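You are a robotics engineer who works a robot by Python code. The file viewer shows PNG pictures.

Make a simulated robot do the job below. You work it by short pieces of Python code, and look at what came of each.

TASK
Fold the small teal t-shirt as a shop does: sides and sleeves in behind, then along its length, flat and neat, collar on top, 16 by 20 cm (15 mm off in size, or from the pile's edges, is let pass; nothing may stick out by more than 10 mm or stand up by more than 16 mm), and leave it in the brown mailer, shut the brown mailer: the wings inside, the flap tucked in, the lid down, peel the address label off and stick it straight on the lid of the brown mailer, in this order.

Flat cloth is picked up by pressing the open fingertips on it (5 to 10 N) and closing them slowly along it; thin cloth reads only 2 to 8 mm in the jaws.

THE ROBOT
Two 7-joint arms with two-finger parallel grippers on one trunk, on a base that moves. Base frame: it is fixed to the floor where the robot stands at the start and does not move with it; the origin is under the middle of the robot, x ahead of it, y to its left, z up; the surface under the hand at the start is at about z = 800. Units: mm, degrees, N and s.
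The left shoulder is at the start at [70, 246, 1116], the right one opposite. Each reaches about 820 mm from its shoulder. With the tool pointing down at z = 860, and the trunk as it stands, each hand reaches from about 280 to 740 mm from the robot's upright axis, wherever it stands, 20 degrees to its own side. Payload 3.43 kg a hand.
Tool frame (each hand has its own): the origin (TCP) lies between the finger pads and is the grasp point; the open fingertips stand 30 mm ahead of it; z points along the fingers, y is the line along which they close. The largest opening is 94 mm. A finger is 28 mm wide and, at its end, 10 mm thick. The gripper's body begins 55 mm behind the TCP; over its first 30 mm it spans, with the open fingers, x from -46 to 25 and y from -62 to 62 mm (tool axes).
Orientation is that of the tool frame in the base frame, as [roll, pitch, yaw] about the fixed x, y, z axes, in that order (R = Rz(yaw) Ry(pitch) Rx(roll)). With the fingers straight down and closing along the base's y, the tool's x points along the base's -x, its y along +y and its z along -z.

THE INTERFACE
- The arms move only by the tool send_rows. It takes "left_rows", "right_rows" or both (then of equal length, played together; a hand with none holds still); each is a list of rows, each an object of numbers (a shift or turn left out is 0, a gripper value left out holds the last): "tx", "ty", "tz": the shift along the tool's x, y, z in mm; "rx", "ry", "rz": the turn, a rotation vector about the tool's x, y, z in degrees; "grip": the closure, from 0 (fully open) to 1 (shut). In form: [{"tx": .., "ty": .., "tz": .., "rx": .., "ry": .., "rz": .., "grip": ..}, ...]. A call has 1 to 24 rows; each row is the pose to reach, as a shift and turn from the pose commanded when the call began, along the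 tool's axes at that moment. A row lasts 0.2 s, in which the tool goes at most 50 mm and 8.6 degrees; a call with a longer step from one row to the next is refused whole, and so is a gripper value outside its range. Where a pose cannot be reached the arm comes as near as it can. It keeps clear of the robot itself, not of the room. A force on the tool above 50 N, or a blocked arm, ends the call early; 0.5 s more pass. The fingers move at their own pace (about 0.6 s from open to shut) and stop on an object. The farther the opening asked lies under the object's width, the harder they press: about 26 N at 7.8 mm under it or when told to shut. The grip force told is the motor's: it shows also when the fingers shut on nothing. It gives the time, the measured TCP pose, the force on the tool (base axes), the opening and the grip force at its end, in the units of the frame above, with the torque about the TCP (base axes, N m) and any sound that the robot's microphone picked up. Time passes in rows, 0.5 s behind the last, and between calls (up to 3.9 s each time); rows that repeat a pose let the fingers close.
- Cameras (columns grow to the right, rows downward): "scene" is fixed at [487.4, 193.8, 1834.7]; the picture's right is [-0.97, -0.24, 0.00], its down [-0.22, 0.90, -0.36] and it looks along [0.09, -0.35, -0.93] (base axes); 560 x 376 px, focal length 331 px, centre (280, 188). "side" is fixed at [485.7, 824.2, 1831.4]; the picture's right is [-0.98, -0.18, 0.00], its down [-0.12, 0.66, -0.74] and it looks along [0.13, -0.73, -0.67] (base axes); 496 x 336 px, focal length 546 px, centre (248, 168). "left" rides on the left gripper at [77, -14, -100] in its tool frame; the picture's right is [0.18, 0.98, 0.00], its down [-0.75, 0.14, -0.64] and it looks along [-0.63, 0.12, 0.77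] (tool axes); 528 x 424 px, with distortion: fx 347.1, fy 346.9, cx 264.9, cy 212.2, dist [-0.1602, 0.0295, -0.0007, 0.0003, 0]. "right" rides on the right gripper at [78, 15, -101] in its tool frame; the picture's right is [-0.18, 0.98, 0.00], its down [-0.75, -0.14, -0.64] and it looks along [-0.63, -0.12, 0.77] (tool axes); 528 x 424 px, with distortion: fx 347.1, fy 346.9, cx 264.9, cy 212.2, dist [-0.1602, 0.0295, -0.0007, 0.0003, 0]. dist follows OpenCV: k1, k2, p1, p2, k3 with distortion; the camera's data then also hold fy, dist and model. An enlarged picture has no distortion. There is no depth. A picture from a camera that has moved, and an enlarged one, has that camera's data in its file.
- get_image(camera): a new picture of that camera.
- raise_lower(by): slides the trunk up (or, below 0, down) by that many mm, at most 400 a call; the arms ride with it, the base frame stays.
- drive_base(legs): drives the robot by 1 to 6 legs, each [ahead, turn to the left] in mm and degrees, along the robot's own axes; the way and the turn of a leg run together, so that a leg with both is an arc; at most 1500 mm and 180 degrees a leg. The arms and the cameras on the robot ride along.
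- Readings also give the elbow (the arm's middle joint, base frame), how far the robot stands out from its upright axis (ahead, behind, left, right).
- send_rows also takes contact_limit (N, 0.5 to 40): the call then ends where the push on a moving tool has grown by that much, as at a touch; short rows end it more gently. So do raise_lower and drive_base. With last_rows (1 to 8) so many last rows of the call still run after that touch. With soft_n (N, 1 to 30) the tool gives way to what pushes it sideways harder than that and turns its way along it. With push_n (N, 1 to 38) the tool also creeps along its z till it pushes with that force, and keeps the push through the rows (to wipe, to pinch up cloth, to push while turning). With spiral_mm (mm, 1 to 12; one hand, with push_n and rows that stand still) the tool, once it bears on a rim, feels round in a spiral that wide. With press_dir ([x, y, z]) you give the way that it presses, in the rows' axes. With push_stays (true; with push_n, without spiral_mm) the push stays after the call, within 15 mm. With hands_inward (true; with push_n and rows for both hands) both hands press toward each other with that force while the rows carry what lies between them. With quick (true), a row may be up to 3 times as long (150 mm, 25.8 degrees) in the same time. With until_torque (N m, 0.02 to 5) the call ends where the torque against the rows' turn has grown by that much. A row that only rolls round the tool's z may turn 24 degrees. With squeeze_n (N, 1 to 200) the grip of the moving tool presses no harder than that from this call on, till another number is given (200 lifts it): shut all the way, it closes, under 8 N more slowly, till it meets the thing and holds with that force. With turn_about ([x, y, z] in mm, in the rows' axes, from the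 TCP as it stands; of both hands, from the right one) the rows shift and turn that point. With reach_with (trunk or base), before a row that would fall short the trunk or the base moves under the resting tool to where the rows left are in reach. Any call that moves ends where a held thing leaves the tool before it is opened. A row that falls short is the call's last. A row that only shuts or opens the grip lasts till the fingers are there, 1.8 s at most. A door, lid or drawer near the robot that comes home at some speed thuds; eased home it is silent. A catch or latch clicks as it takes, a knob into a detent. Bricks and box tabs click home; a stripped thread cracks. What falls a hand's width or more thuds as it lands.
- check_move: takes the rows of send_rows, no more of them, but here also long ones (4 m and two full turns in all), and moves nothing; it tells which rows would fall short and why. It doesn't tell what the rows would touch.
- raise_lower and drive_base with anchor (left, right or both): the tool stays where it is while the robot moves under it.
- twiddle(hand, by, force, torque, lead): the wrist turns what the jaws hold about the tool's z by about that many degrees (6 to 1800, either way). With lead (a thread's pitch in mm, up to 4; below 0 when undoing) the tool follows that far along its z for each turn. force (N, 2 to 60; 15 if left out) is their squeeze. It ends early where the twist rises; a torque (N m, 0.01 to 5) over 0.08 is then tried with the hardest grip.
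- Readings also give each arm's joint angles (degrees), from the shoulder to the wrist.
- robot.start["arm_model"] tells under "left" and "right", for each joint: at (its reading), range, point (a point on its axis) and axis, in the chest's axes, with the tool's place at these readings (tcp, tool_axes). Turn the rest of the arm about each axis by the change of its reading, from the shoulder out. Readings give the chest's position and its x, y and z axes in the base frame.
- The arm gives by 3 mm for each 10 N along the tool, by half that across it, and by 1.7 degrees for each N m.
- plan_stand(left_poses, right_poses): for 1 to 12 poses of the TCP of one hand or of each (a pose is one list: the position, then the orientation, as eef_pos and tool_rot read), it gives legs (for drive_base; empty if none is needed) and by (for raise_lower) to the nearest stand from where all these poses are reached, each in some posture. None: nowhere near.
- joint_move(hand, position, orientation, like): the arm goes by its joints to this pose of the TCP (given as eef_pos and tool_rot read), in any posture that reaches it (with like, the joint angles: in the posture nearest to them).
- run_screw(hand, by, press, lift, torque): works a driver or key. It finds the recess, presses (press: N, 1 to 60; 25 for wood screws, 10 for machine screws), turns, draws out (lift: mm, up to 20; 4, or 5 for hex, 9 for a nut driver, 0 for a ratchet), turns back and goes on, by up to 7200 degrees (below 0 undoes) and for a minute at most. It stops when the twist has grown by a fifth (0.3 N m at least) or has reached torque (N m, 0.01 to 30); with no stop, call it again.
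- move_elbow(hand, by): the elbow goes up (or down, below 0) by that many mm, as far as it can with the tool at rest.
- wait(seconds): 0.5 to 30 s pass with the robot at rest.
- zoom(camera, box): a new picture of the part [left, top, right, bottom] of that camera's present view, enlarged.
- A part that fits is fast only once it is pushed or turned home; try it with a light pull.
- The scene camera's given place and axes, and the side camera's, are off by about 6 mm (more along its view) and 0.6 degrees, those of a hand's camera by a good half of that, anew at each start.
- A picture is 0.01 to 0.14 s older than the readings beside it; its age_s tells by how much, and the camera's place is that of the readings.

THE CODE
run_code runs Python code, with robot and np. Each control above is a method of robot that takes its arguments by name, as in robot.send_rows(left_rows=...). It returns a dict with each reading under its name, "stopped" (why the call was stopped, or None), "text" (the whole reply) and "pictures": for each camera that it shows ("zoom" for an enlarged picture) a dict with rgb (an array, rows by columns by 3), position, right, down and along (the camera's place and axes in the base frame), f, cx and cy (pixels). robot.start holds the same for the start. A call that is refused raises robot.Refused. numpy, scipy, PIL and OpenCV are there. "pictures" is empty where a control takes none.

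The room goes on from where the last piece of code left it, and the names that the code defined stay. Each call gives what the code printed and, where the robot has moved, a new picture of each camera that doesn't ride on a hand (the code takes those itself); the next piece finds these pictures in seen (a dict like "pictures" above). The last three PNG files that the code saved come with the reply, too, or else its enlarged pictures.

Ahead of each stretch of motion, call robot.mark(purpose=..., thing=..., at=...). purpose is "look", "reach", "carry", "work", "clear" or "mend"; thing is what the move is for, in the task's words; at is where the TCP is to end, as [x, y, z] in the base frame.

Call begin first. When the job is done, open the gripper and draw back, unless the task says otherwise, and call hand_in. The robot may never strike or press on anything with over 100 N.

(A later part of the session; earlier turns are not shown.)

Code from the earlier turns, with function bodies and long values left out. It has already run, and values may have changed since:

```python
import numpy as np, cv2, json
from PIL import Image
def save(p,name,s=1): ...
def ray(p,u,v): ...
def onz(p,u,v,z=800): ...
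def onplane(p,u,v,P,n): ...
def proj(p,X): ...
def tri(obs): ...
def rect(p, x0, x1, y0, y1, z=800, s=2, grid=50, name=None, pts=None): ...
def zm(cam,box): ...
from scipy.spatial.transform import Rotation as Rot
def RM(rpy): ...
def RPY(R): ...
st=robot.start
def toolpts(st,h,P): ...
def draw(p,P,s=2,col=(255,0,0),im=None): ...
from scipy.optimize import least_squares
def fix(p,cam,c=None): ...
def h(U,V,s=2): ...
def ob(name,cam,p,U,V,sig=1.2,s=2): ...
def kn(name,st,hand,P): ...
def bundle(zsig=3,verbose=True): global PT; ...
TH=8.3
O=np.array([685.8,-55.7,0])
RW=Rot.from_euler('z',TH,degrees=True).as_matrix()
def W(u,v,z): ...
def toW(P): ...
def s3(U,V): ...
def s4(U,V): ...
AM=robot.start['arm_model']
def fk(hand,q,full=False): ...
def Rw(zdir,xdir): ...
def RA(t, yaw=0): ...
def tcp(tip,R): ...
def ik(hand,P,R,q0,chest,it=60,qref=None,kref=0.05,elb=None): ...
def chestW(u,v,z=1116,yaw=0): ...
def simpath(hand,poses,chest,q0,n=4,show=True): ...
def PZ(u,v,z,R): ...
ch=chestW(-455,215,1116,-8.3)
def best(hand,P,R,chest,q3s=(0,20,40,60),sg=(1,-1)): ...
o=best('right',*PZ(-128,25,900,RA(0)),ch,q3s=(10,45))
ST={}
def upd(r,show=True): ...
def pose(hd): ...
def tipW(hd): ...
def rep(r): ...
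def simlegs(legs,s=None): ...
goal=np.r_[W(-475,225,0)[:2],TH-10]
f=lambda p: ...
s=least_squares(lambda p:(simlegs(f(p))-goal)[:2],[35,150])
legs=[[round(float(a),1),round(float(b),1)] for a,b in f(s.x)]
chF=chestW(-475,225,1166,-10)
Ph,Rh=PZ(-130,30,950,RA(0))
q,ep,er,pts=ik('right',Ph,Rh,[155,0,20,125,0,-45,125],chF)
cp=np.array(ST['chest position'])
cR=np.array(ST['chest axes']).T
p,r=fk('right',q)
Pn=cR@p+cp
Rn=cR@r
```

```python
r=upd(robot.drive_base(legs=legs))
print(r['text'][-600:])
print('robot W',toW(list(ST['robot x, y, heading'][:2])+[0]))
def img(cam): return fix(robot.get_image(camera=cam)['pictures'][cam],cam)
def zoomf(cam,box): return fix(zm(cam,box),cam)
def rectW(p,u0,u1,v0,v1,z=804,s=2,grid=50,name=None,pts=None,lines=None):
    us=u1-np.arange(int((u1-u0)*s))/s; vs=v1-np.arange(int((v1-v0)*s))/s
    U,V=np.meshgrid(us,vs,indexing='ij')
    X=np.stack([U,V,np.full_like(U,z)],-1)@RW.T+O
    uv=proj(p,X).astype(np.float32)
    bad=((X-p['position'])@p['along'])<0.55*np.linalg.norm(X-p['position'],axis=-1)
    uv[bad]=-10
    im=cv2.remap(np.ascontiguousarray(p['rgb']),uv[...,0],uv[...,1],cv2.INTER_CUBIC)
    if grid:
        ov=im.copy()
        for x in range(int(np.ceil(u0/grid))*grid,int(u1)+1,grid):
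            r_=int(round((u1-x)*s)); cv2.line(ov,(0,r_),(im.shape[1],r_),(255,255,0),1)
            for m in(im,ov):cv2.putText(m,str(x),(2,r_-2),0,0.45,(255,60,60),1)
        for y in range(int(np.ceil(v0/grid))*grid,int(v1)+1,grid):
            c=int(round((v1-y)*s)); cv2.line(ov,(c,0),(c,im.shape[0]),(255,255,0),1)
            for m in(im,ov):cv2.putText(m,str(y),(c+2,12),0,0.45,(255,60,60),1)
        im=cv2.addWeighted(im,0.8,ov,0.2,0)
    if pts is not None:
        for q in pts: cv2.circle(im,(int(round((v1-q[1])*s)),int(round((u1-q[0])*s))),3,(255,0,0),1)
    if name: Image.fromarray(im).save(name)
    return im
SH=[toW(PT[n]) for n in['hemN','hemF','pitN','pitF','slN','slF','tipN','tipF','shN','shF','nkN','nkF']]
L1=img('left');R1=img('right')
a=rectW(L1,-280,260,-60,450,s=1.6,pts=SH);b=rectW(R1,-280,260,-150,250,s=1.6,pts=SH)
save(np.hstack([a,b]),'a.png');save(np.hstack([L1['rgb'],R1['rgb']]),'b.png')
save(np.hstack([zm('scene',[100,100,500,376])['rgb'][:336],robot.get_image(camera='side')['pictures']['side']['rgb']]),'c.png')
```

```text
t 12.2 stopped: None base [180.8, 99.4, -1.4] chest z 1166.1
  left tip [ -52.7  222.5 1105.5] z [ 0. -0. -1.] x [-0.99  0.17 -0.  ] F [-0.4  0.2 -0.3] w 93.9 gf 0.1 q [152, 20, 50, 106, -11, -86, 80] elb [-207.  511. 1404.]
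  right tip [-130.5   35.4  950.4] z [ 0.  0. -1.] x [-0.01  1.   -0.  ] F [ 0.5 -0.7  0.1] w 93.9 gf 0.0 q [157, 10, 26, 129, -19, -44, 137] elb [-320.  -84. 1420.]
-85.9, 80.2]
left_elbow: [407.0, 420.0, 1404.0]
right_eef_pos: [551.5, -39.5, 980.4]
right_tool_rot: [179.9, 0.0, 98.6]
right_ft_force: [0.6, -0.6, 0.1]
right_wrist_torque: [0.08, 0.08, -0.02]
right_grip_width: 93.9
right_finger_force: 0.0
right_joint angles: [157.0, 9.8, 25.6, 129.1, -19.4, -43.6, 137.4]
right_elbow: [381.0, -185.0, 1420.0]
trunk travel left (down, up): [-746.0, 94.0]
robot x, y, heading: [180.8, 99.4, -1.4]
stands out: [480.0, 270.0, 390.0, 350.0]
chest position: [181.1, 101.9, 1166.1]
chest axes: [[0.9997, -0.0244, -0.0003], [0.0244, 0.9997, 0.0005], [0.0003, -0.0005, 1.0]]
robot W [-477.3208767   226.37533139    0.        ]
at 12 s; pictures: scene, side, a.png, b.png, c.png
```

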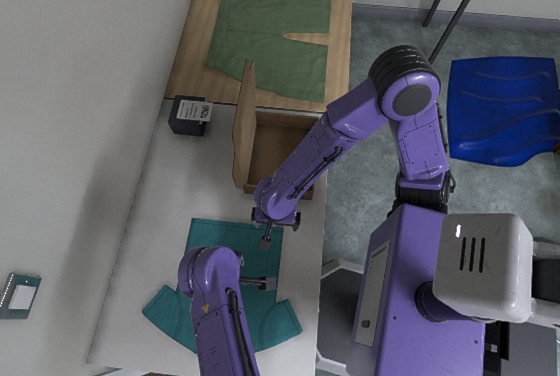

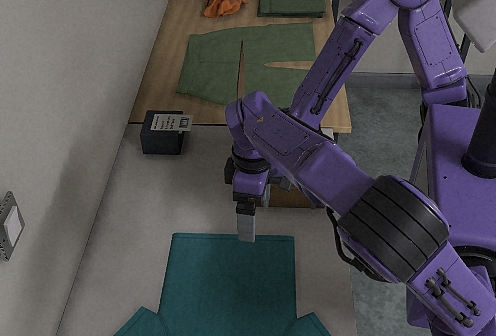

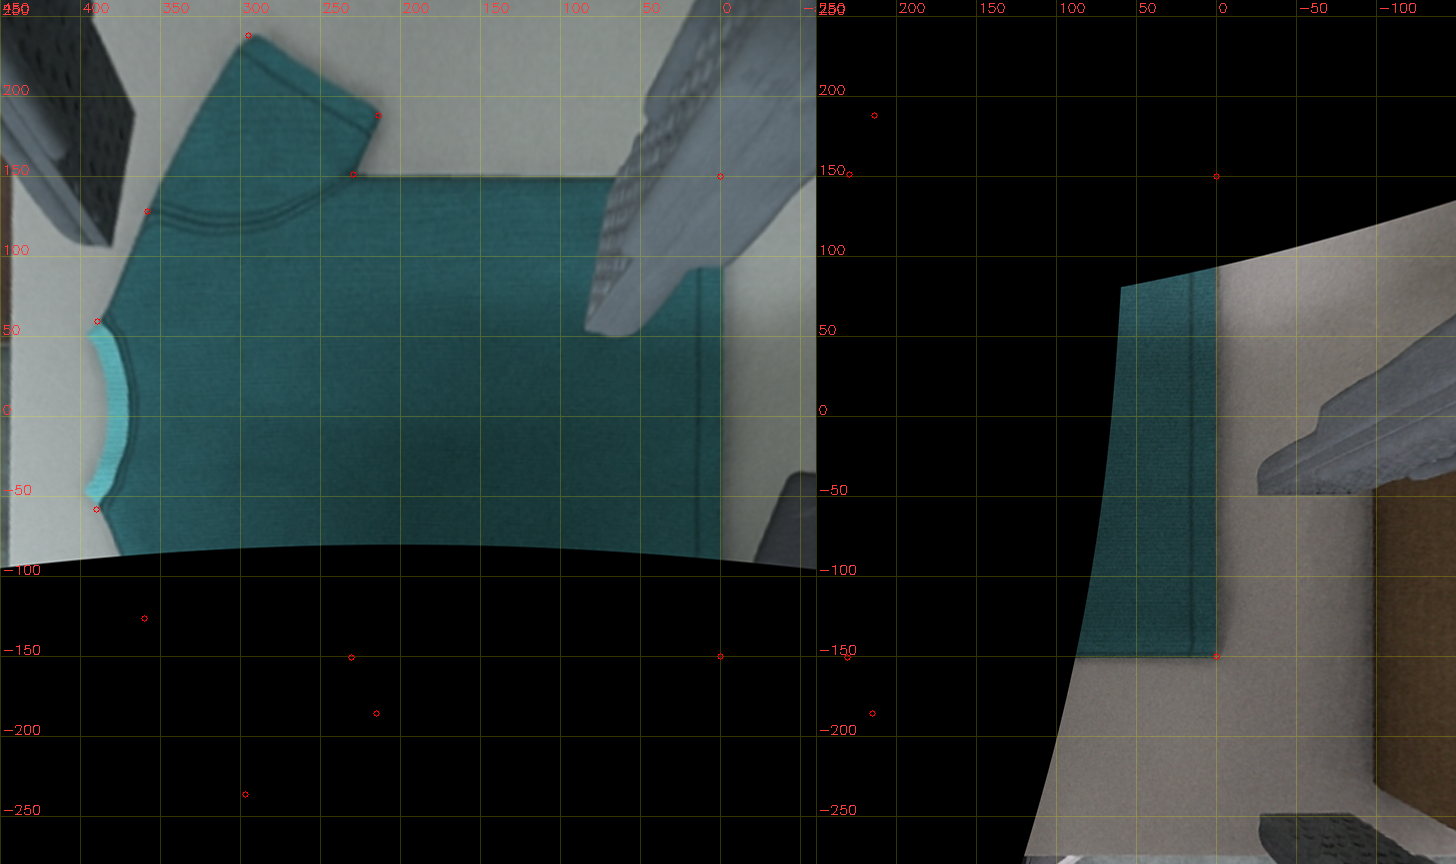

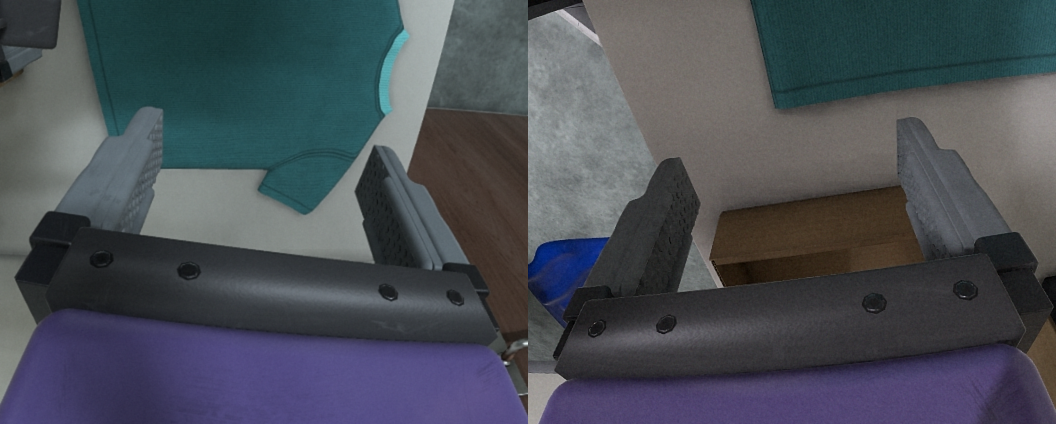

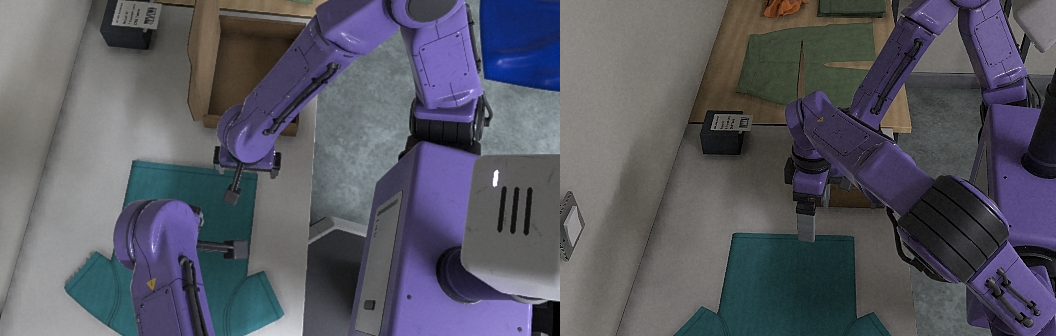

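```python
from scipy.interpolate import PchipInterpolator
from scipy.spatial.transform import Slerp
CMD={}
def sync(hd=None):
    for k in([hd] if hd else['left','right']): CMD[k]=pose(k)
sync()
GR={'left':0.,'right':0.}
def G(w): return float(np.clip(1-w/94.,0,1))
def cmdtip(hd): P,R=CMD[hd];return toW(P+30*R[:,2])
def path(hd,wps,n,ts=None,ease=False):
    # wps: (tipW, R or None, opening or None)
    T=[cmdtip(hd)];Rs=[CMD[hd][1]];gs=[GR[hd]]
    for w_ in wps:
        T.append(np.array(w_[0],float));Rs.append(Rs[-1] if w_[1] is None else w_[1]);gs.append(gs[-1] if len(w_)<3 or w_[2] is None else G(w_[2]))
    T=np.array(T)
    if ts is None:
        d=[max(np.linalg.norm(T[i+1]-T[i]),5.5*np.degrees(Rot.from_matrix(Rs[i].T@Rs[i+1]).magnitude()),1e-3) for i in range(len(T)-1)]
        ts=np.r_[0,np.cumsum(d)]/sum(d)
    else: ts=np.r_[0,ts]/ts[-1]
    s=np.linspace(0,1,n+1)[1:]
    if ease: s=0.5*s+0.5*(1-np.cos(np.pi*s))/2
    s=np.clip(s,0,ts[-1])
    X=PchipInterpolator(ts,T)(s);RR=Slerp(ts,Rot.from_matrix(Rs))(s).as_matrix();g=np.interp(s,ts,gs)
    return [(X[i],RR[i],float(g[i])) for i in range(n)]
def rows(hd,pp):
    P0,R0_=CMD[hd];out=[]
    for tip,R,g in pp:
        t=R0_.T@(tcp(W(*tip),R)-P0);rv=np.degrees(Rot.from_matrix(R0_.T@R).as_rotvec())
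        d=dict(zip(['tx','ty','tz','rx','ry','rz'],[round(float(x),2) for x in np.r_[t,rv]]))
        if g is not None: d['grip']=round(float(g),4)
        out.append(d)
    return out
def chk(L=None,R=None):
    kw={}
    if L: kw['left_rows']=rows('left',L)
    if R: kw['right_rows']=rows('right',R)
    t=robot.check_move(**kw)['text'];print(t);return t=='every row is in reach'
def go(L=None,R=None,show=True,**kw):
    if L: kw['left_rows']=rows('left',L)
    if R: kw['right_rows']=rows('right',R)
    r=robot.send_rows(**kw);upd(r,False)
    for hd,pp in(('left',L),('right',R)):
        if not pp: continue
        if pp[-1][2] is not None: GR[hd]=pp[-1][2]
        tgt=(tcp(W(*pp[-1][0]),pp[-1][1]),pp[-1][1])
        if r['stopped'] or 'push_n' in kw or 'soft_n' in kw:
            P,Rm=pose(hd);F=np.array(r[hd+'_ft_force']);Ft=Rm.T@F
            CMD[hd]=(P-Rm@(Ft*[.15,.15,.3]),Rm)
        else:
            CMD[hd]=tgt
            e=np.linalg.norm(pose(hd)[0]-tgt[0])
            if e>4: print('!!',hd,'off by',round(e,1))
    if show: rep(r)
    return r
robot.mark(purpose='reach',thing='teal t-shirt, near sleeve and hem corner',at=W(-208,281,835).tolist())
Lp=path('left',[((-190,275,900),RA(0),30),((-208,281,816),RA(0),30)],14,ease=True)
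Rp=path('right',[((-129,26,816),RA(0),30)],14,ease=True)
if chk(Lp,Rp): r=go(Lp,Rp)
def hands(name='b.png',s=1):
    global Lc,Rc
    Lc=img('left');Rc=img('right');save(np.hstack([Lc['rgb'],Rc['rgb']]),name,s)
hands(s=1.5)
```

```text
every row is in reach
Traceback (most recent call last):
  File "code15", line 59, in <module>
    if chk(Lp,Rp): r=go(Lp,Rp)
                     ~~^^^^^^^
  File "code15", line 42, in go
    r=robot.send_rows(**kw);upd(r,False)
Refused: row 7 steps farther than a row can; nothing moved
at 12 s; pictures: scene, side
```

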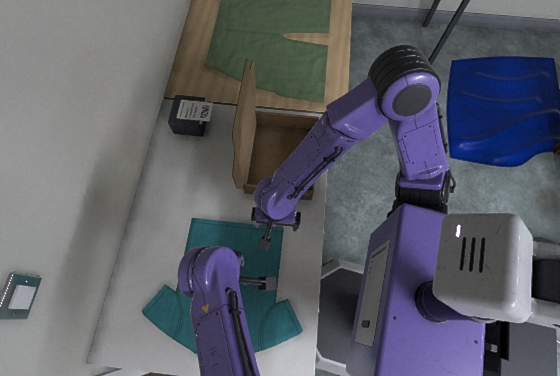

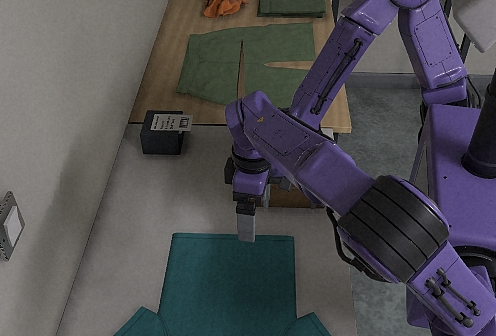

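```python
def hands(name='b.png',s=1.5):
    global Lc,Rc
    Lc=img('left');Rc=img('right');save(np.hstack([Lc['rgb'],Rc['rgb']]),name,s)
Lp=path('left',[((-190,275,900),RA(0),30),((-208,281,816),RA(0),30)],16,ease=True)
Rp=path('right',[((-129,26,816),RA(0),30)],16,ease=True)
r=go(Lp,Rp)
hands()
a=rectW(Lc,-280,-120,200,360,s=4,pts=SH,grid=20);b=rectW(Rc,-220,-60,-50,110,s=4,pts=SH,grid=20)
save(np.hstack([a,b]),'a.png')
```

```text
t 16.2 stopped: None base [180.8, 99.4, -1.4] chest z 1166.7
  extra {"left joints allow a turn about the tool's z of": [220.0, -120.0], "right joints allow a turn about the tool's z of": [80.0, -350.0]}
  left tip [-208.4  281.6  815.7] z [ 0.  0. -1.] x [-0.  1.  0.] F [ 0.1  0.3 -0.4] w 30.0 gf 0.0 q [114, 22, 43, 140, -89, -58, 50] elb [ -94.  504. 1260.]
  right tip [-129.    26.8  816.5] z [-0. -0. -1.] x [-0.  1. -0.] F [-0.  -0.2  0.5] w 29.0 gf 0.0 q [135, -4, 17, 124, -32, -18, 135] elb [-225.  -34. 1352.]
at 16 s; pictures: scene, side, b.png, a.png
```

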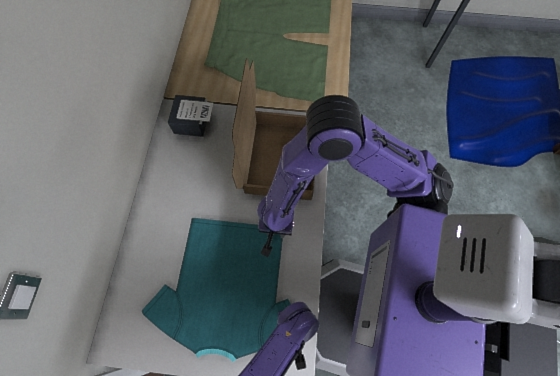

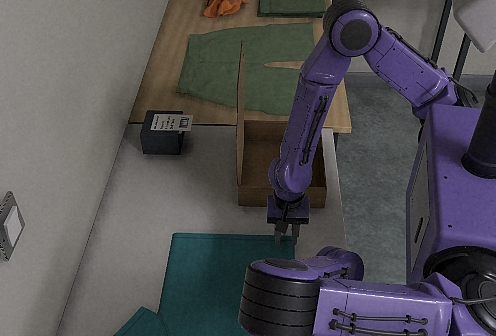

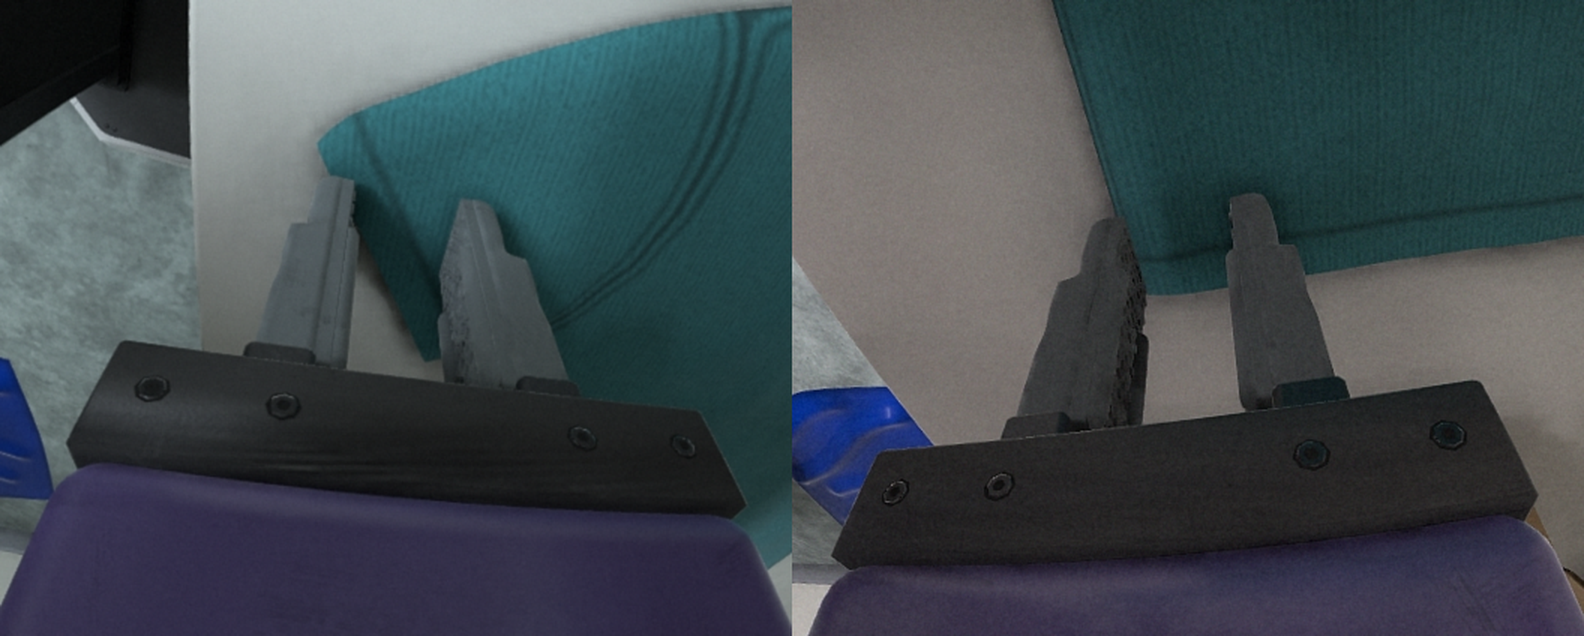

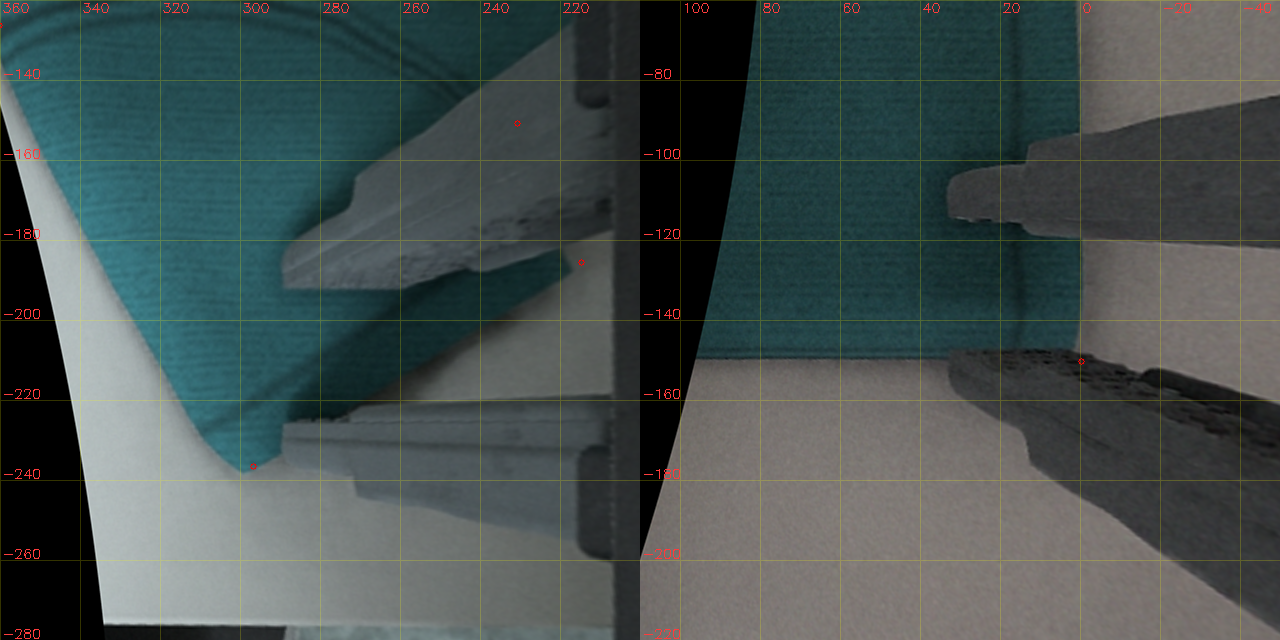

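```python
Lp=path('left',[((-206,285,812),RA(0),30)],2); Lp+=[Lp[-1]]*5
Rp=path('right',[((-128,26,812),RA(0),30)],2); Rp+=[Rp[-1]]*5
r=go(Lp,Rp,push_n=7,push_stays=True)
print(r['text'][:300])
hands()
```

```text
t 17.9 stopped: None base [180.8, 99.4, -1.4] chest z 1167.1
  extra {'left_mean force': [0.39, 0.32, 3.14], 'left_still pressing with': 7, 'right_mean force': [0.43, -0.43, 1.92], 'right_still pressing with': 7, "left joints allow a turn about the tool's z of": [220.0, -120.0], "right joints allow a turn about the tool's z of": [80.0, -350.0]}
  left tip [-206.5  285.5  802.7] z [ 0.  0. -1.] x [-0.  1.  0.] F [ 1.5  0.8 10.1] w 30.0 gf 0.1 q [112, 22, 41, 139, -92, -57, 50] elb [ -91.  502. 1251.]
  right tip [-128.2   26.7  801.9] z [ 0.  0. -1.] x [-0.  1.  0.] F [ 0.7 -1.3  7.1] w 28.8 gf 0.2 q [133, -6, 16, 122, -32, -16, 135] elb [-216.  -27. 1341.]
clock: 17.9
left_eef_pos: [440.2, 196.9, 832.7]
left_tool_rot: [179.8, -0.1, 98.4]
left_ft_force: [1.4, 1.0, 10.1]
left_mean force: [0.39, 0.32, 3.14]
left_still pressing with: 7
left_wrist_torque: [0.05, 0.09, 0.0]
left_grip_width: 30.0
left_finger_force: 0.1
left_joint angles: [112.2, 21.5, 41.2,
at 18 s; pictures: scene, side, b.png
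```

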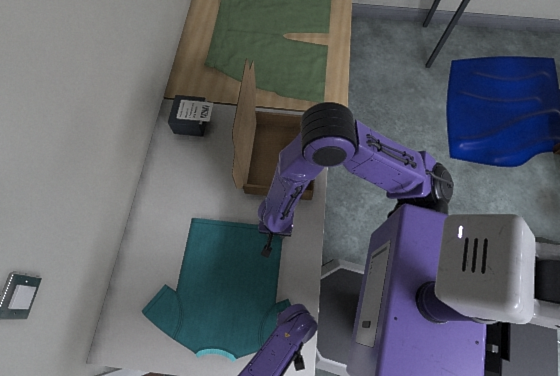

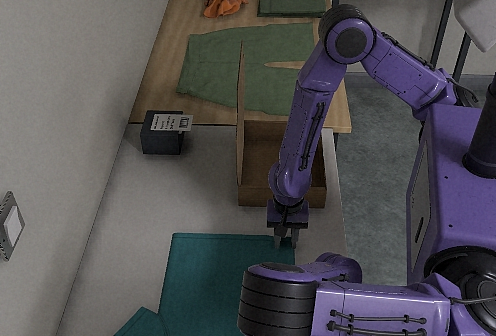

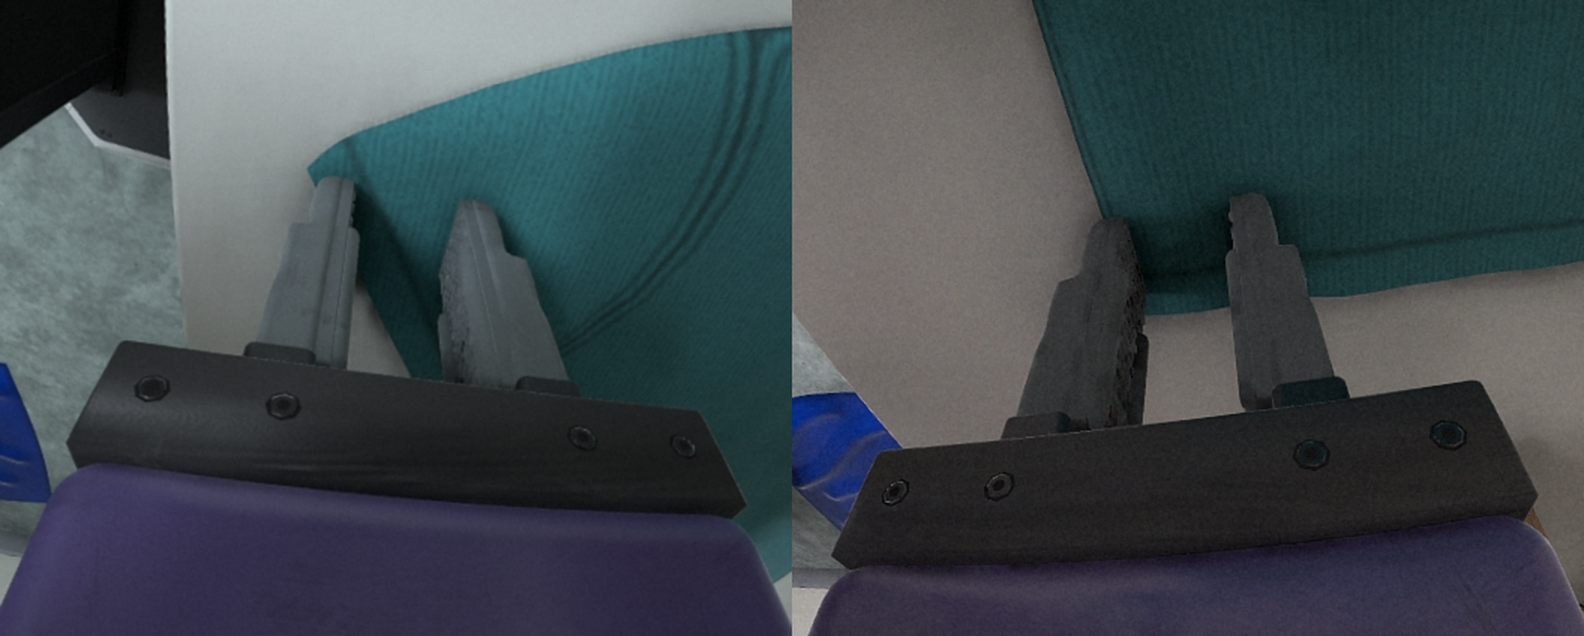

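```python
def pinch_rows(hd,w0,shiftdir,frac=0.5,wend=4,step=4.,rep_=2):
    # shiftdir: unit vector (W) toward the finger that shall stay
    ws=[];w_=w0
    while w_-step>=9: w_-=step;ws+=[w_]*rep_
    ws+=[0.]*4
    t0=cmdtip(hd);R=CMD[hd][1];out=[]
    eff=np.maximum(ws,wend);sm=np.convolve(np.r_[w0,eff,eff[-1]],[0.15,0.35,0.5],'valid')
    for w_,e in zip(ws,sm): out.append((t0+np.array(shiftdir,float)*frac*(w0-e),R,G(w_)))
    return out
robot.mark(purpose='work',thing='teal t-shirt: pinch the near edge',at=W(-193,285,832).tolist())
for hd in('left','right'): CMD[hd]=(CMD[hd][0],RA(0))
Lp=pinch_rows('left',30,(1,0,0));Rp=pinch_rows('right',30,(1,0,0))
r=go(Lp,Rp,push_n=7)
hands()
save(np.hstack([zm('left',[150,50,400,260])['rgb'],zm('right',[130,60,380,270])['rgb']]),'a.png',1.5)
```

```text
t 22.0 stopped: None base [180.8, 99.4, -1.4] chest z 1166.7
  extra {'left_mean force': [-1.21, -0.31, 6.47], 'right_mean force': [-1.76, -0.65, 7.15], "left joints allow a turn about the tool's z of": [210.0, -120.0], "right joints allow a turn about the tool's z of": [80.0, -350.0]}
  left tip [-194.9  285.7  802.8] z [-0. -0. -1.] x [ 0.  1. -0.] F [-1.4 -0.4  5.7] w 2.4 gf 6.0 q [113, 23, 41, 137, -91, -56, 46] elb [ -92.  509. 1253.]
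  right tip [-115.8   26.5  801.9] z [ 0.   -0.01 -1.  ] x [ 0.    1.   -0.01] F [-1.9 -0.7  8.1] w 4.1 gf 26.1 q [132, -5, 16, 119, -31, -18, 134] elb [-213.  -30. 1337.]
at 22 s; pictures: scene, side, b.png, a.png
```

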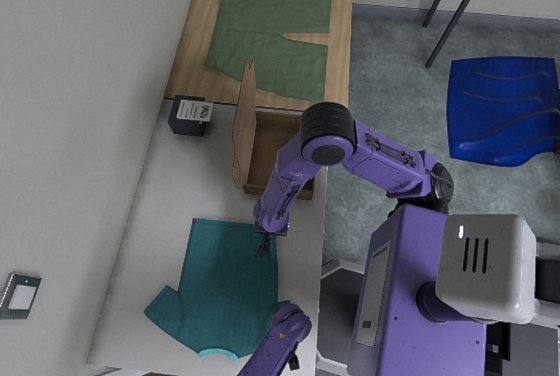

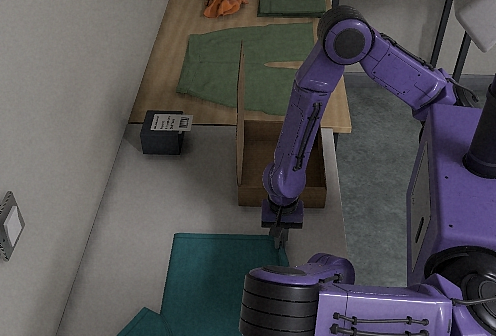

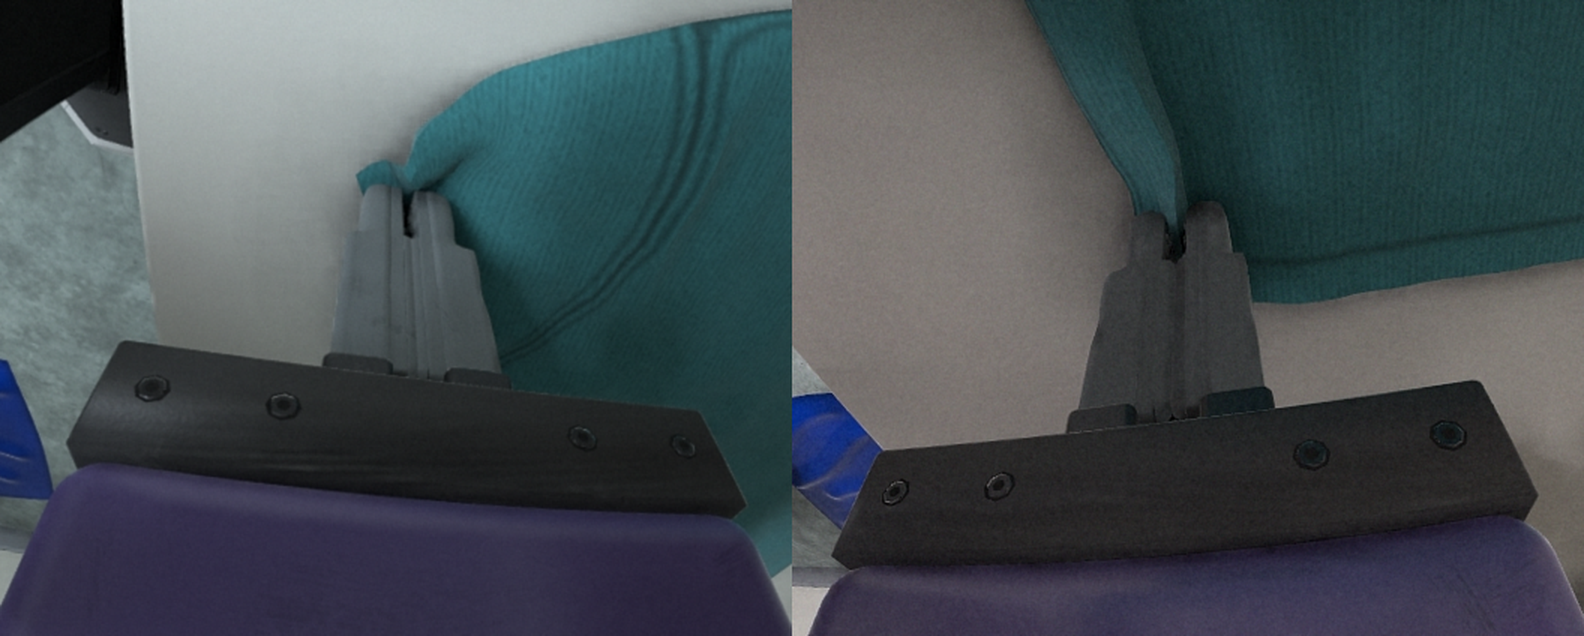

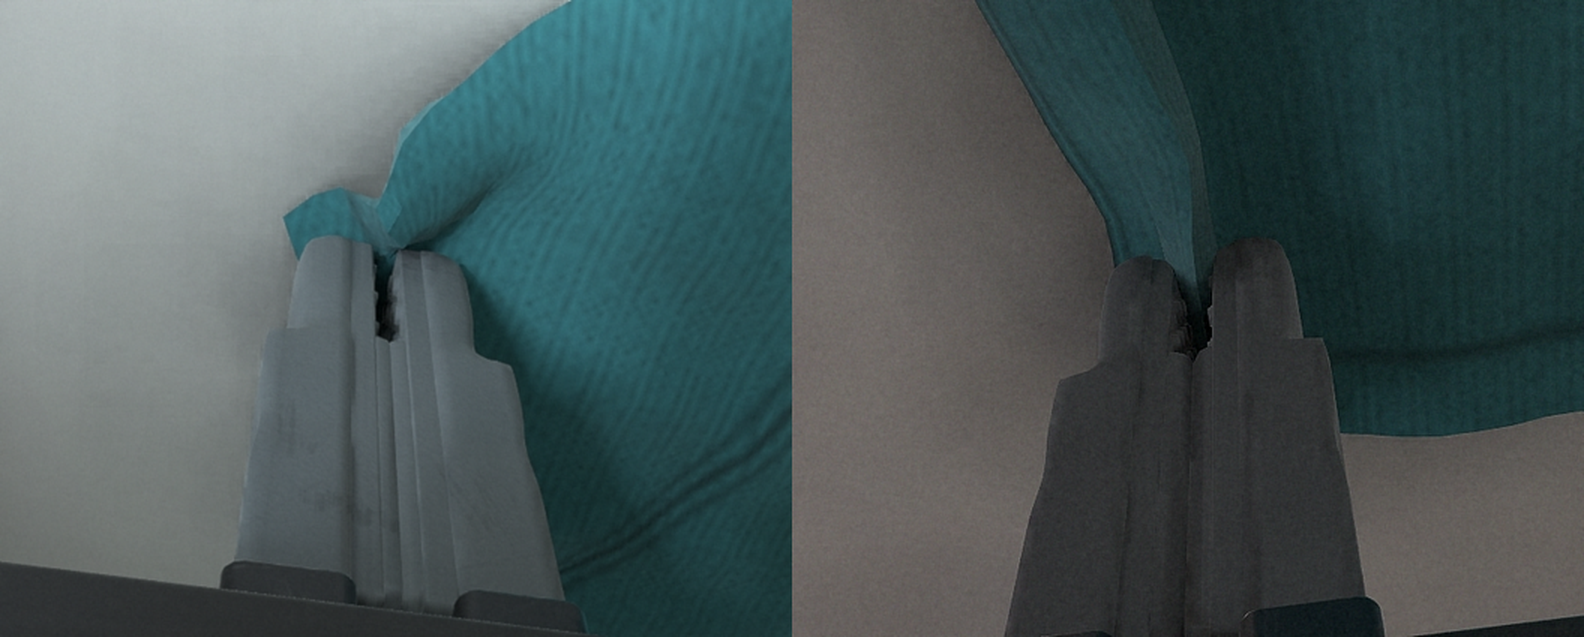

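```python
r=robot.get_image(camera='scene');print(r['text'][:900])
Sx=zoomf('scene',[125,200,325,376])
rectW(Sx,-280,260,-60,450,s=2,pts=SH,name='a.png')
```

```text
taken
at 22 s; pictures: a.png
```

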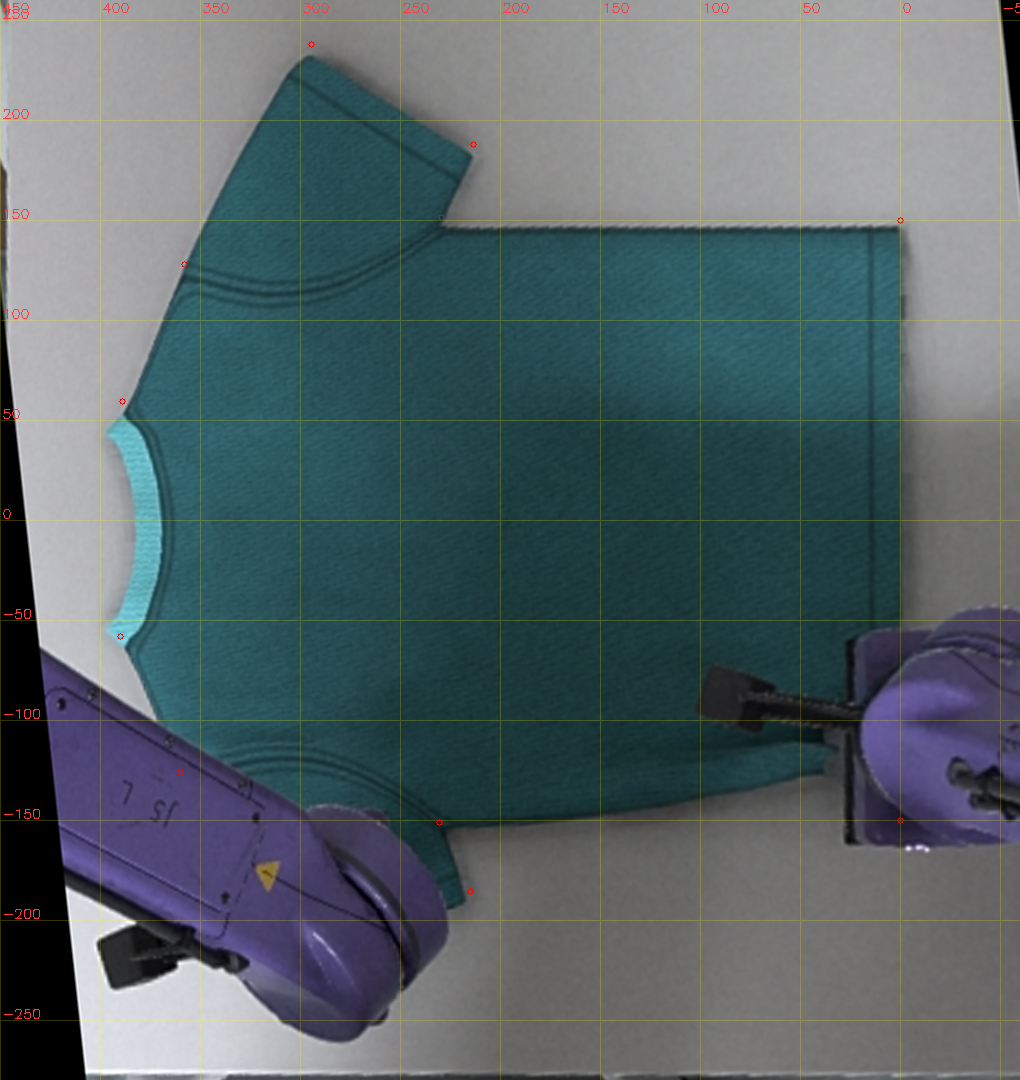

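```python
def arc(t0,t1,ph0,ph1,n,tilt0,tilt1,Rf,k=0.9,ax=0,g=None,hmin=0):
    t0=np.array(t0,float);t1=np.array(t1,float);out=[]
    Rr=abs(t1[ax]-t0[ax])/2
    for ph in np.linspace(ph0,ph1,n+1)[1:]:
        s=(1-np.cos(np.radians(ph)))/2
        p=t0+(t1-t0)*s; p[2]+=max(k*Rr-(t1[2]-t0[2])/2,hmin)*np.sin(np.radians(ph))
        out.append((p,Rf(tilt0+(tilt1-tilt0)*ph/180),g))
    return out
LA=((-195,285.5,802.5),(17,285.5,818));RAa=((-116,26.5,802),(-61,26.5,816))
robot.mark(purpose='work',thing='teal t-shirt: fold the near side and sleeve in',at=W(36,285,841).tolist())
Lp=arc(*LA,0,100,12,0,-40,RA,k=0.9);Rp=arc(*RAa,0,100,12,0,-40,RA,k=0.95)
if chk(Lp,Rp): r=go(Lp,Rp)
hands()
save(np.hstack([zm('scene',[125,200,325,376])['rgb'][:336],zm('side',[120,190,380,336])['rgb']]),'a.png',1.5)
```

```text
every row is in reach
t 24.9 stopped: None base [180.8, 99.4, -1.4] chest z 1166.1
  extra {"left joints allow a turn about the tool's z of": [230.0, -230.0], "right joints allow a turn about the tool's z of": [60.0, -360.0]}
  left tip [-69.5 284.8 897.4] z [-0.37  0.01 -0.93] x [0.   1.   0.01] F [-0.9  0.7 -1.6] w 2.4 gf 6.3 q [114, 34, 51, 106, -30, -84, -3] elb [-106.  558. 1254.]
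  right tip [-83.1  26.1 828.5] z [-0.38  0.01 -0.92] x [-0.    1.    0.01] F [ 0.2 -0.   0.3] w 4.1 gf 26.0 q [120, 5, 24, 94, -8, -66, 131] elb [-190.  -81. 1287.]
at 25 s; pictures: scene, side, b.png, a.png
```

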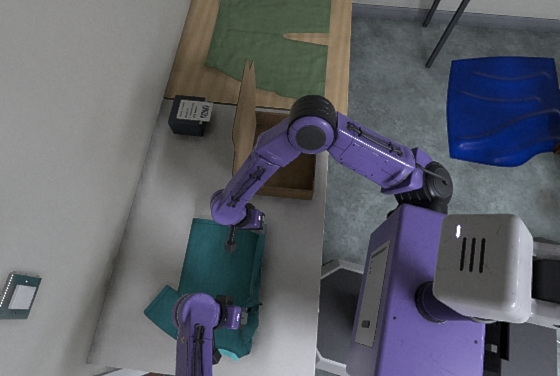

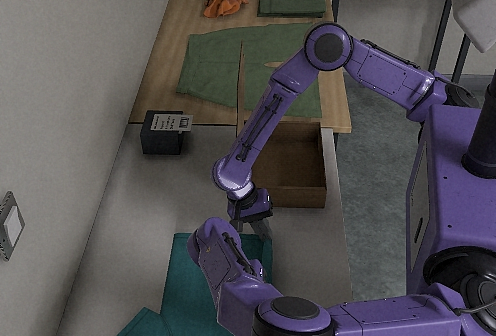

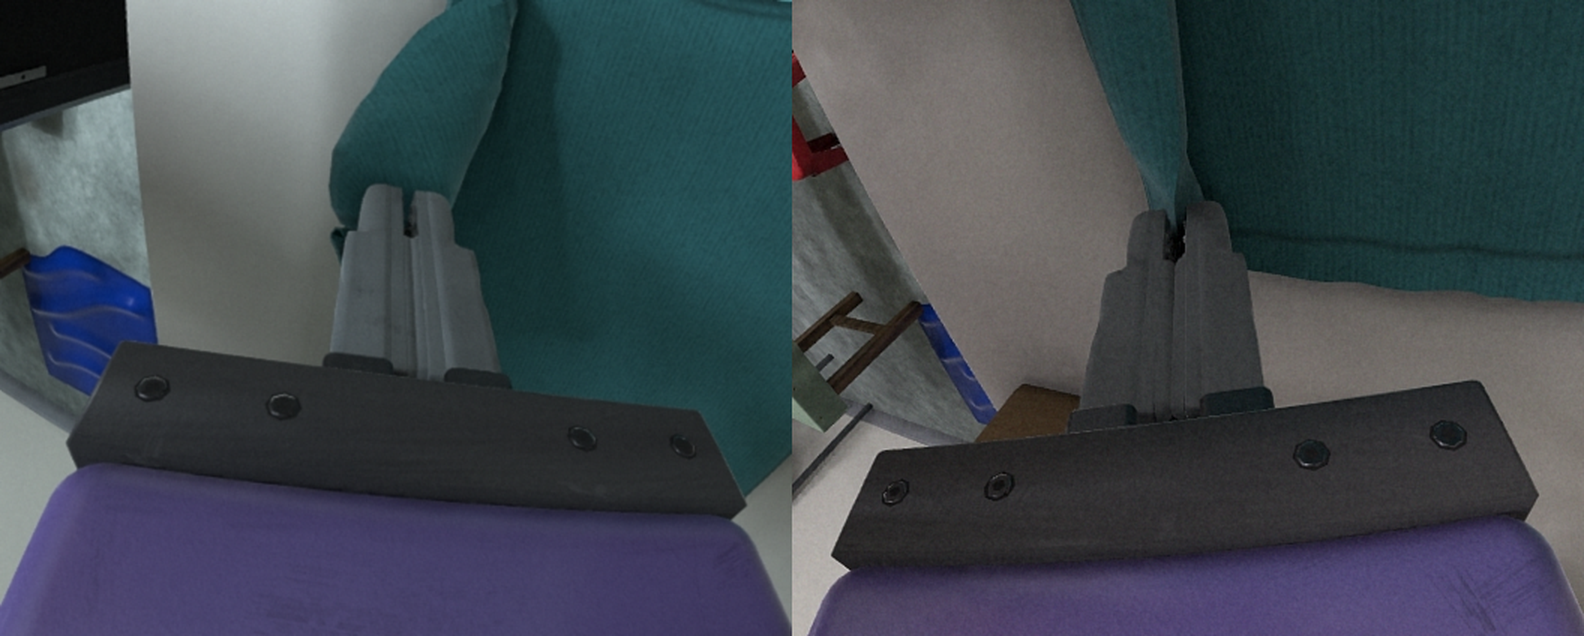

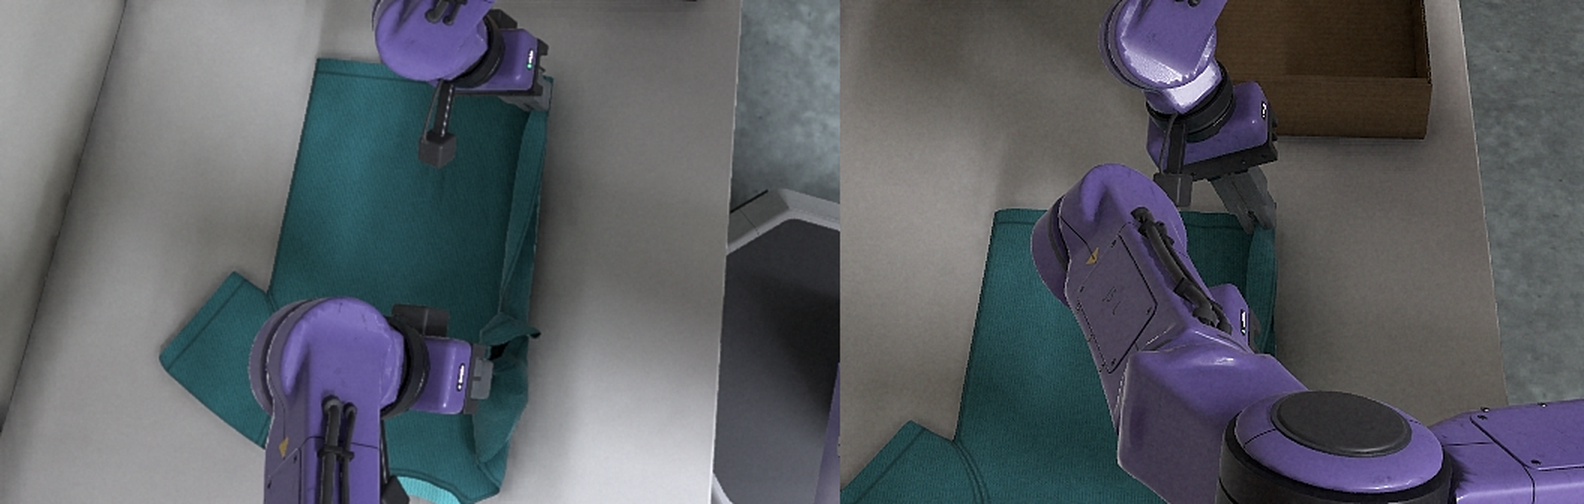

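```python
save(zm('scene',[205,220,300,365]),'a.png',2.5)
save(zm('scene',[225,285,285,365]),'b.png',2)
```

```text
at 25 s; pictures: a.png, b.png
```

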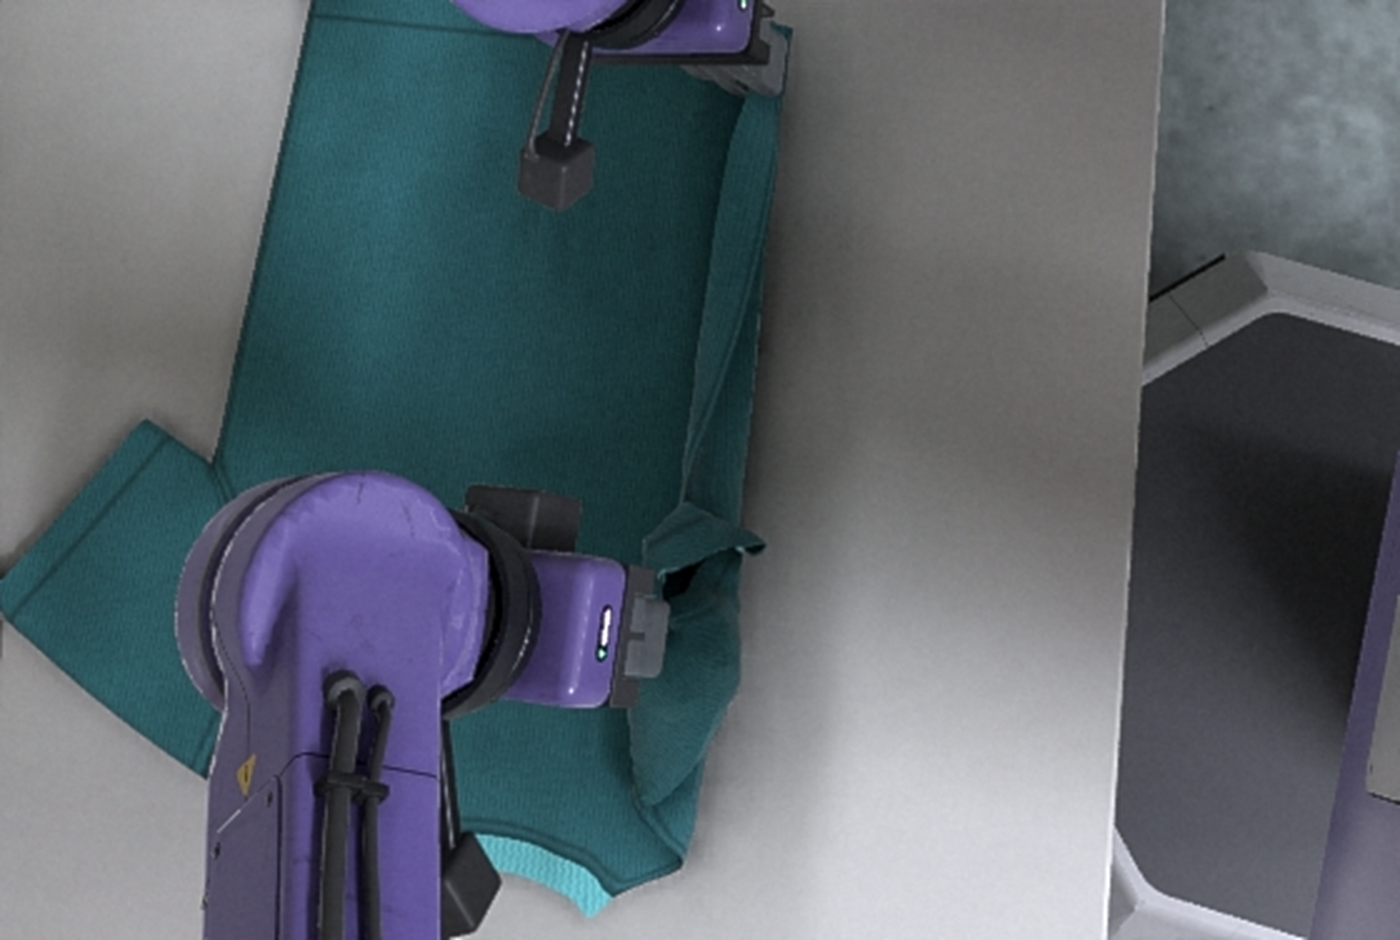

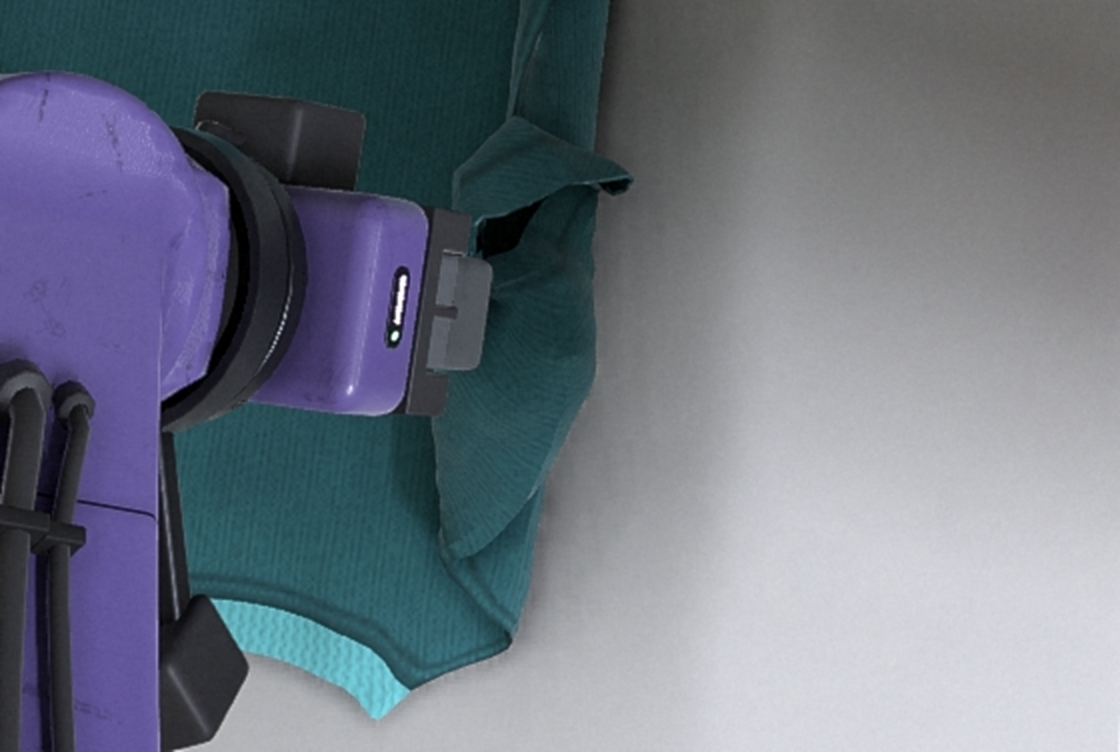

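```python
r=upd(robot.move_elbow(hand='right',by=20))
Lp=arc(*LA,100,180,10,0,-40,RA,k=0.9);Rp=arc(*RAa,100,180,10,0,-40,RA,k=0.95)
el=toW(ST['right_elbow'])
if el[1]>-55 and chk(Lp,Rp): r=go(Lp,Rp)
hands()
save(zm('scene',[170,190,310,365]),'a.png',2.5)
```

```text
t 26.2 stopped: None base [180.8, 99.4, -1.4] chest z 1166.8
  left tip [-69.7 284.8 897.4] z [-0.37  0.01 -0.93] x [0.   1.   0.01] F [-1.3  0.3 -1.5] w 2.4 gf 5.8 q [114, 34, 51, 106, -30, -84, -3] elb [-106.  558. 1254.]
  right tip [-83.3  25.9 828.7] z [-0.38  0.01 -0.92] x [-0.    1.    0.01] F [0.9 0.2 0.3] w 4.1 gf 25.8 q [124, -7, 14, 93, 11, -62, 117] elb [-192.  -25. 1303.]
every row is in reach
t 28.7 stopped: None base [180.8, 99.4, -1.4] chest z 1166.8
  extra {"left joints allow a turn about the tool's z of": [200.0, -220.0], "right joints allow a turn about the tool's z of": [50.0, -360.0]}
  left tip [ 18.4 285.4 817.8] z [-0.64  0.   -0.77] x [0. 1. 0.] F [-2.1  1.2 -1.7] w 2.4 gf 6.6 q [90, 15, 51, 55, -4, -110, -19] elb [ -76.  463. 1148.]
  right tip [-60.2  26.1 816. ] z [-0.64  0.   -0.77] x [-0.    1.    0.01] F [0.3 0.2 1. ] w 3.9 gf 26.3 q [105, -9, 13, 63, 24, -98, 129] elb [-162.  -23. 1212.]
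at 29 s; pictures: scene, side, b.png, a.png
```

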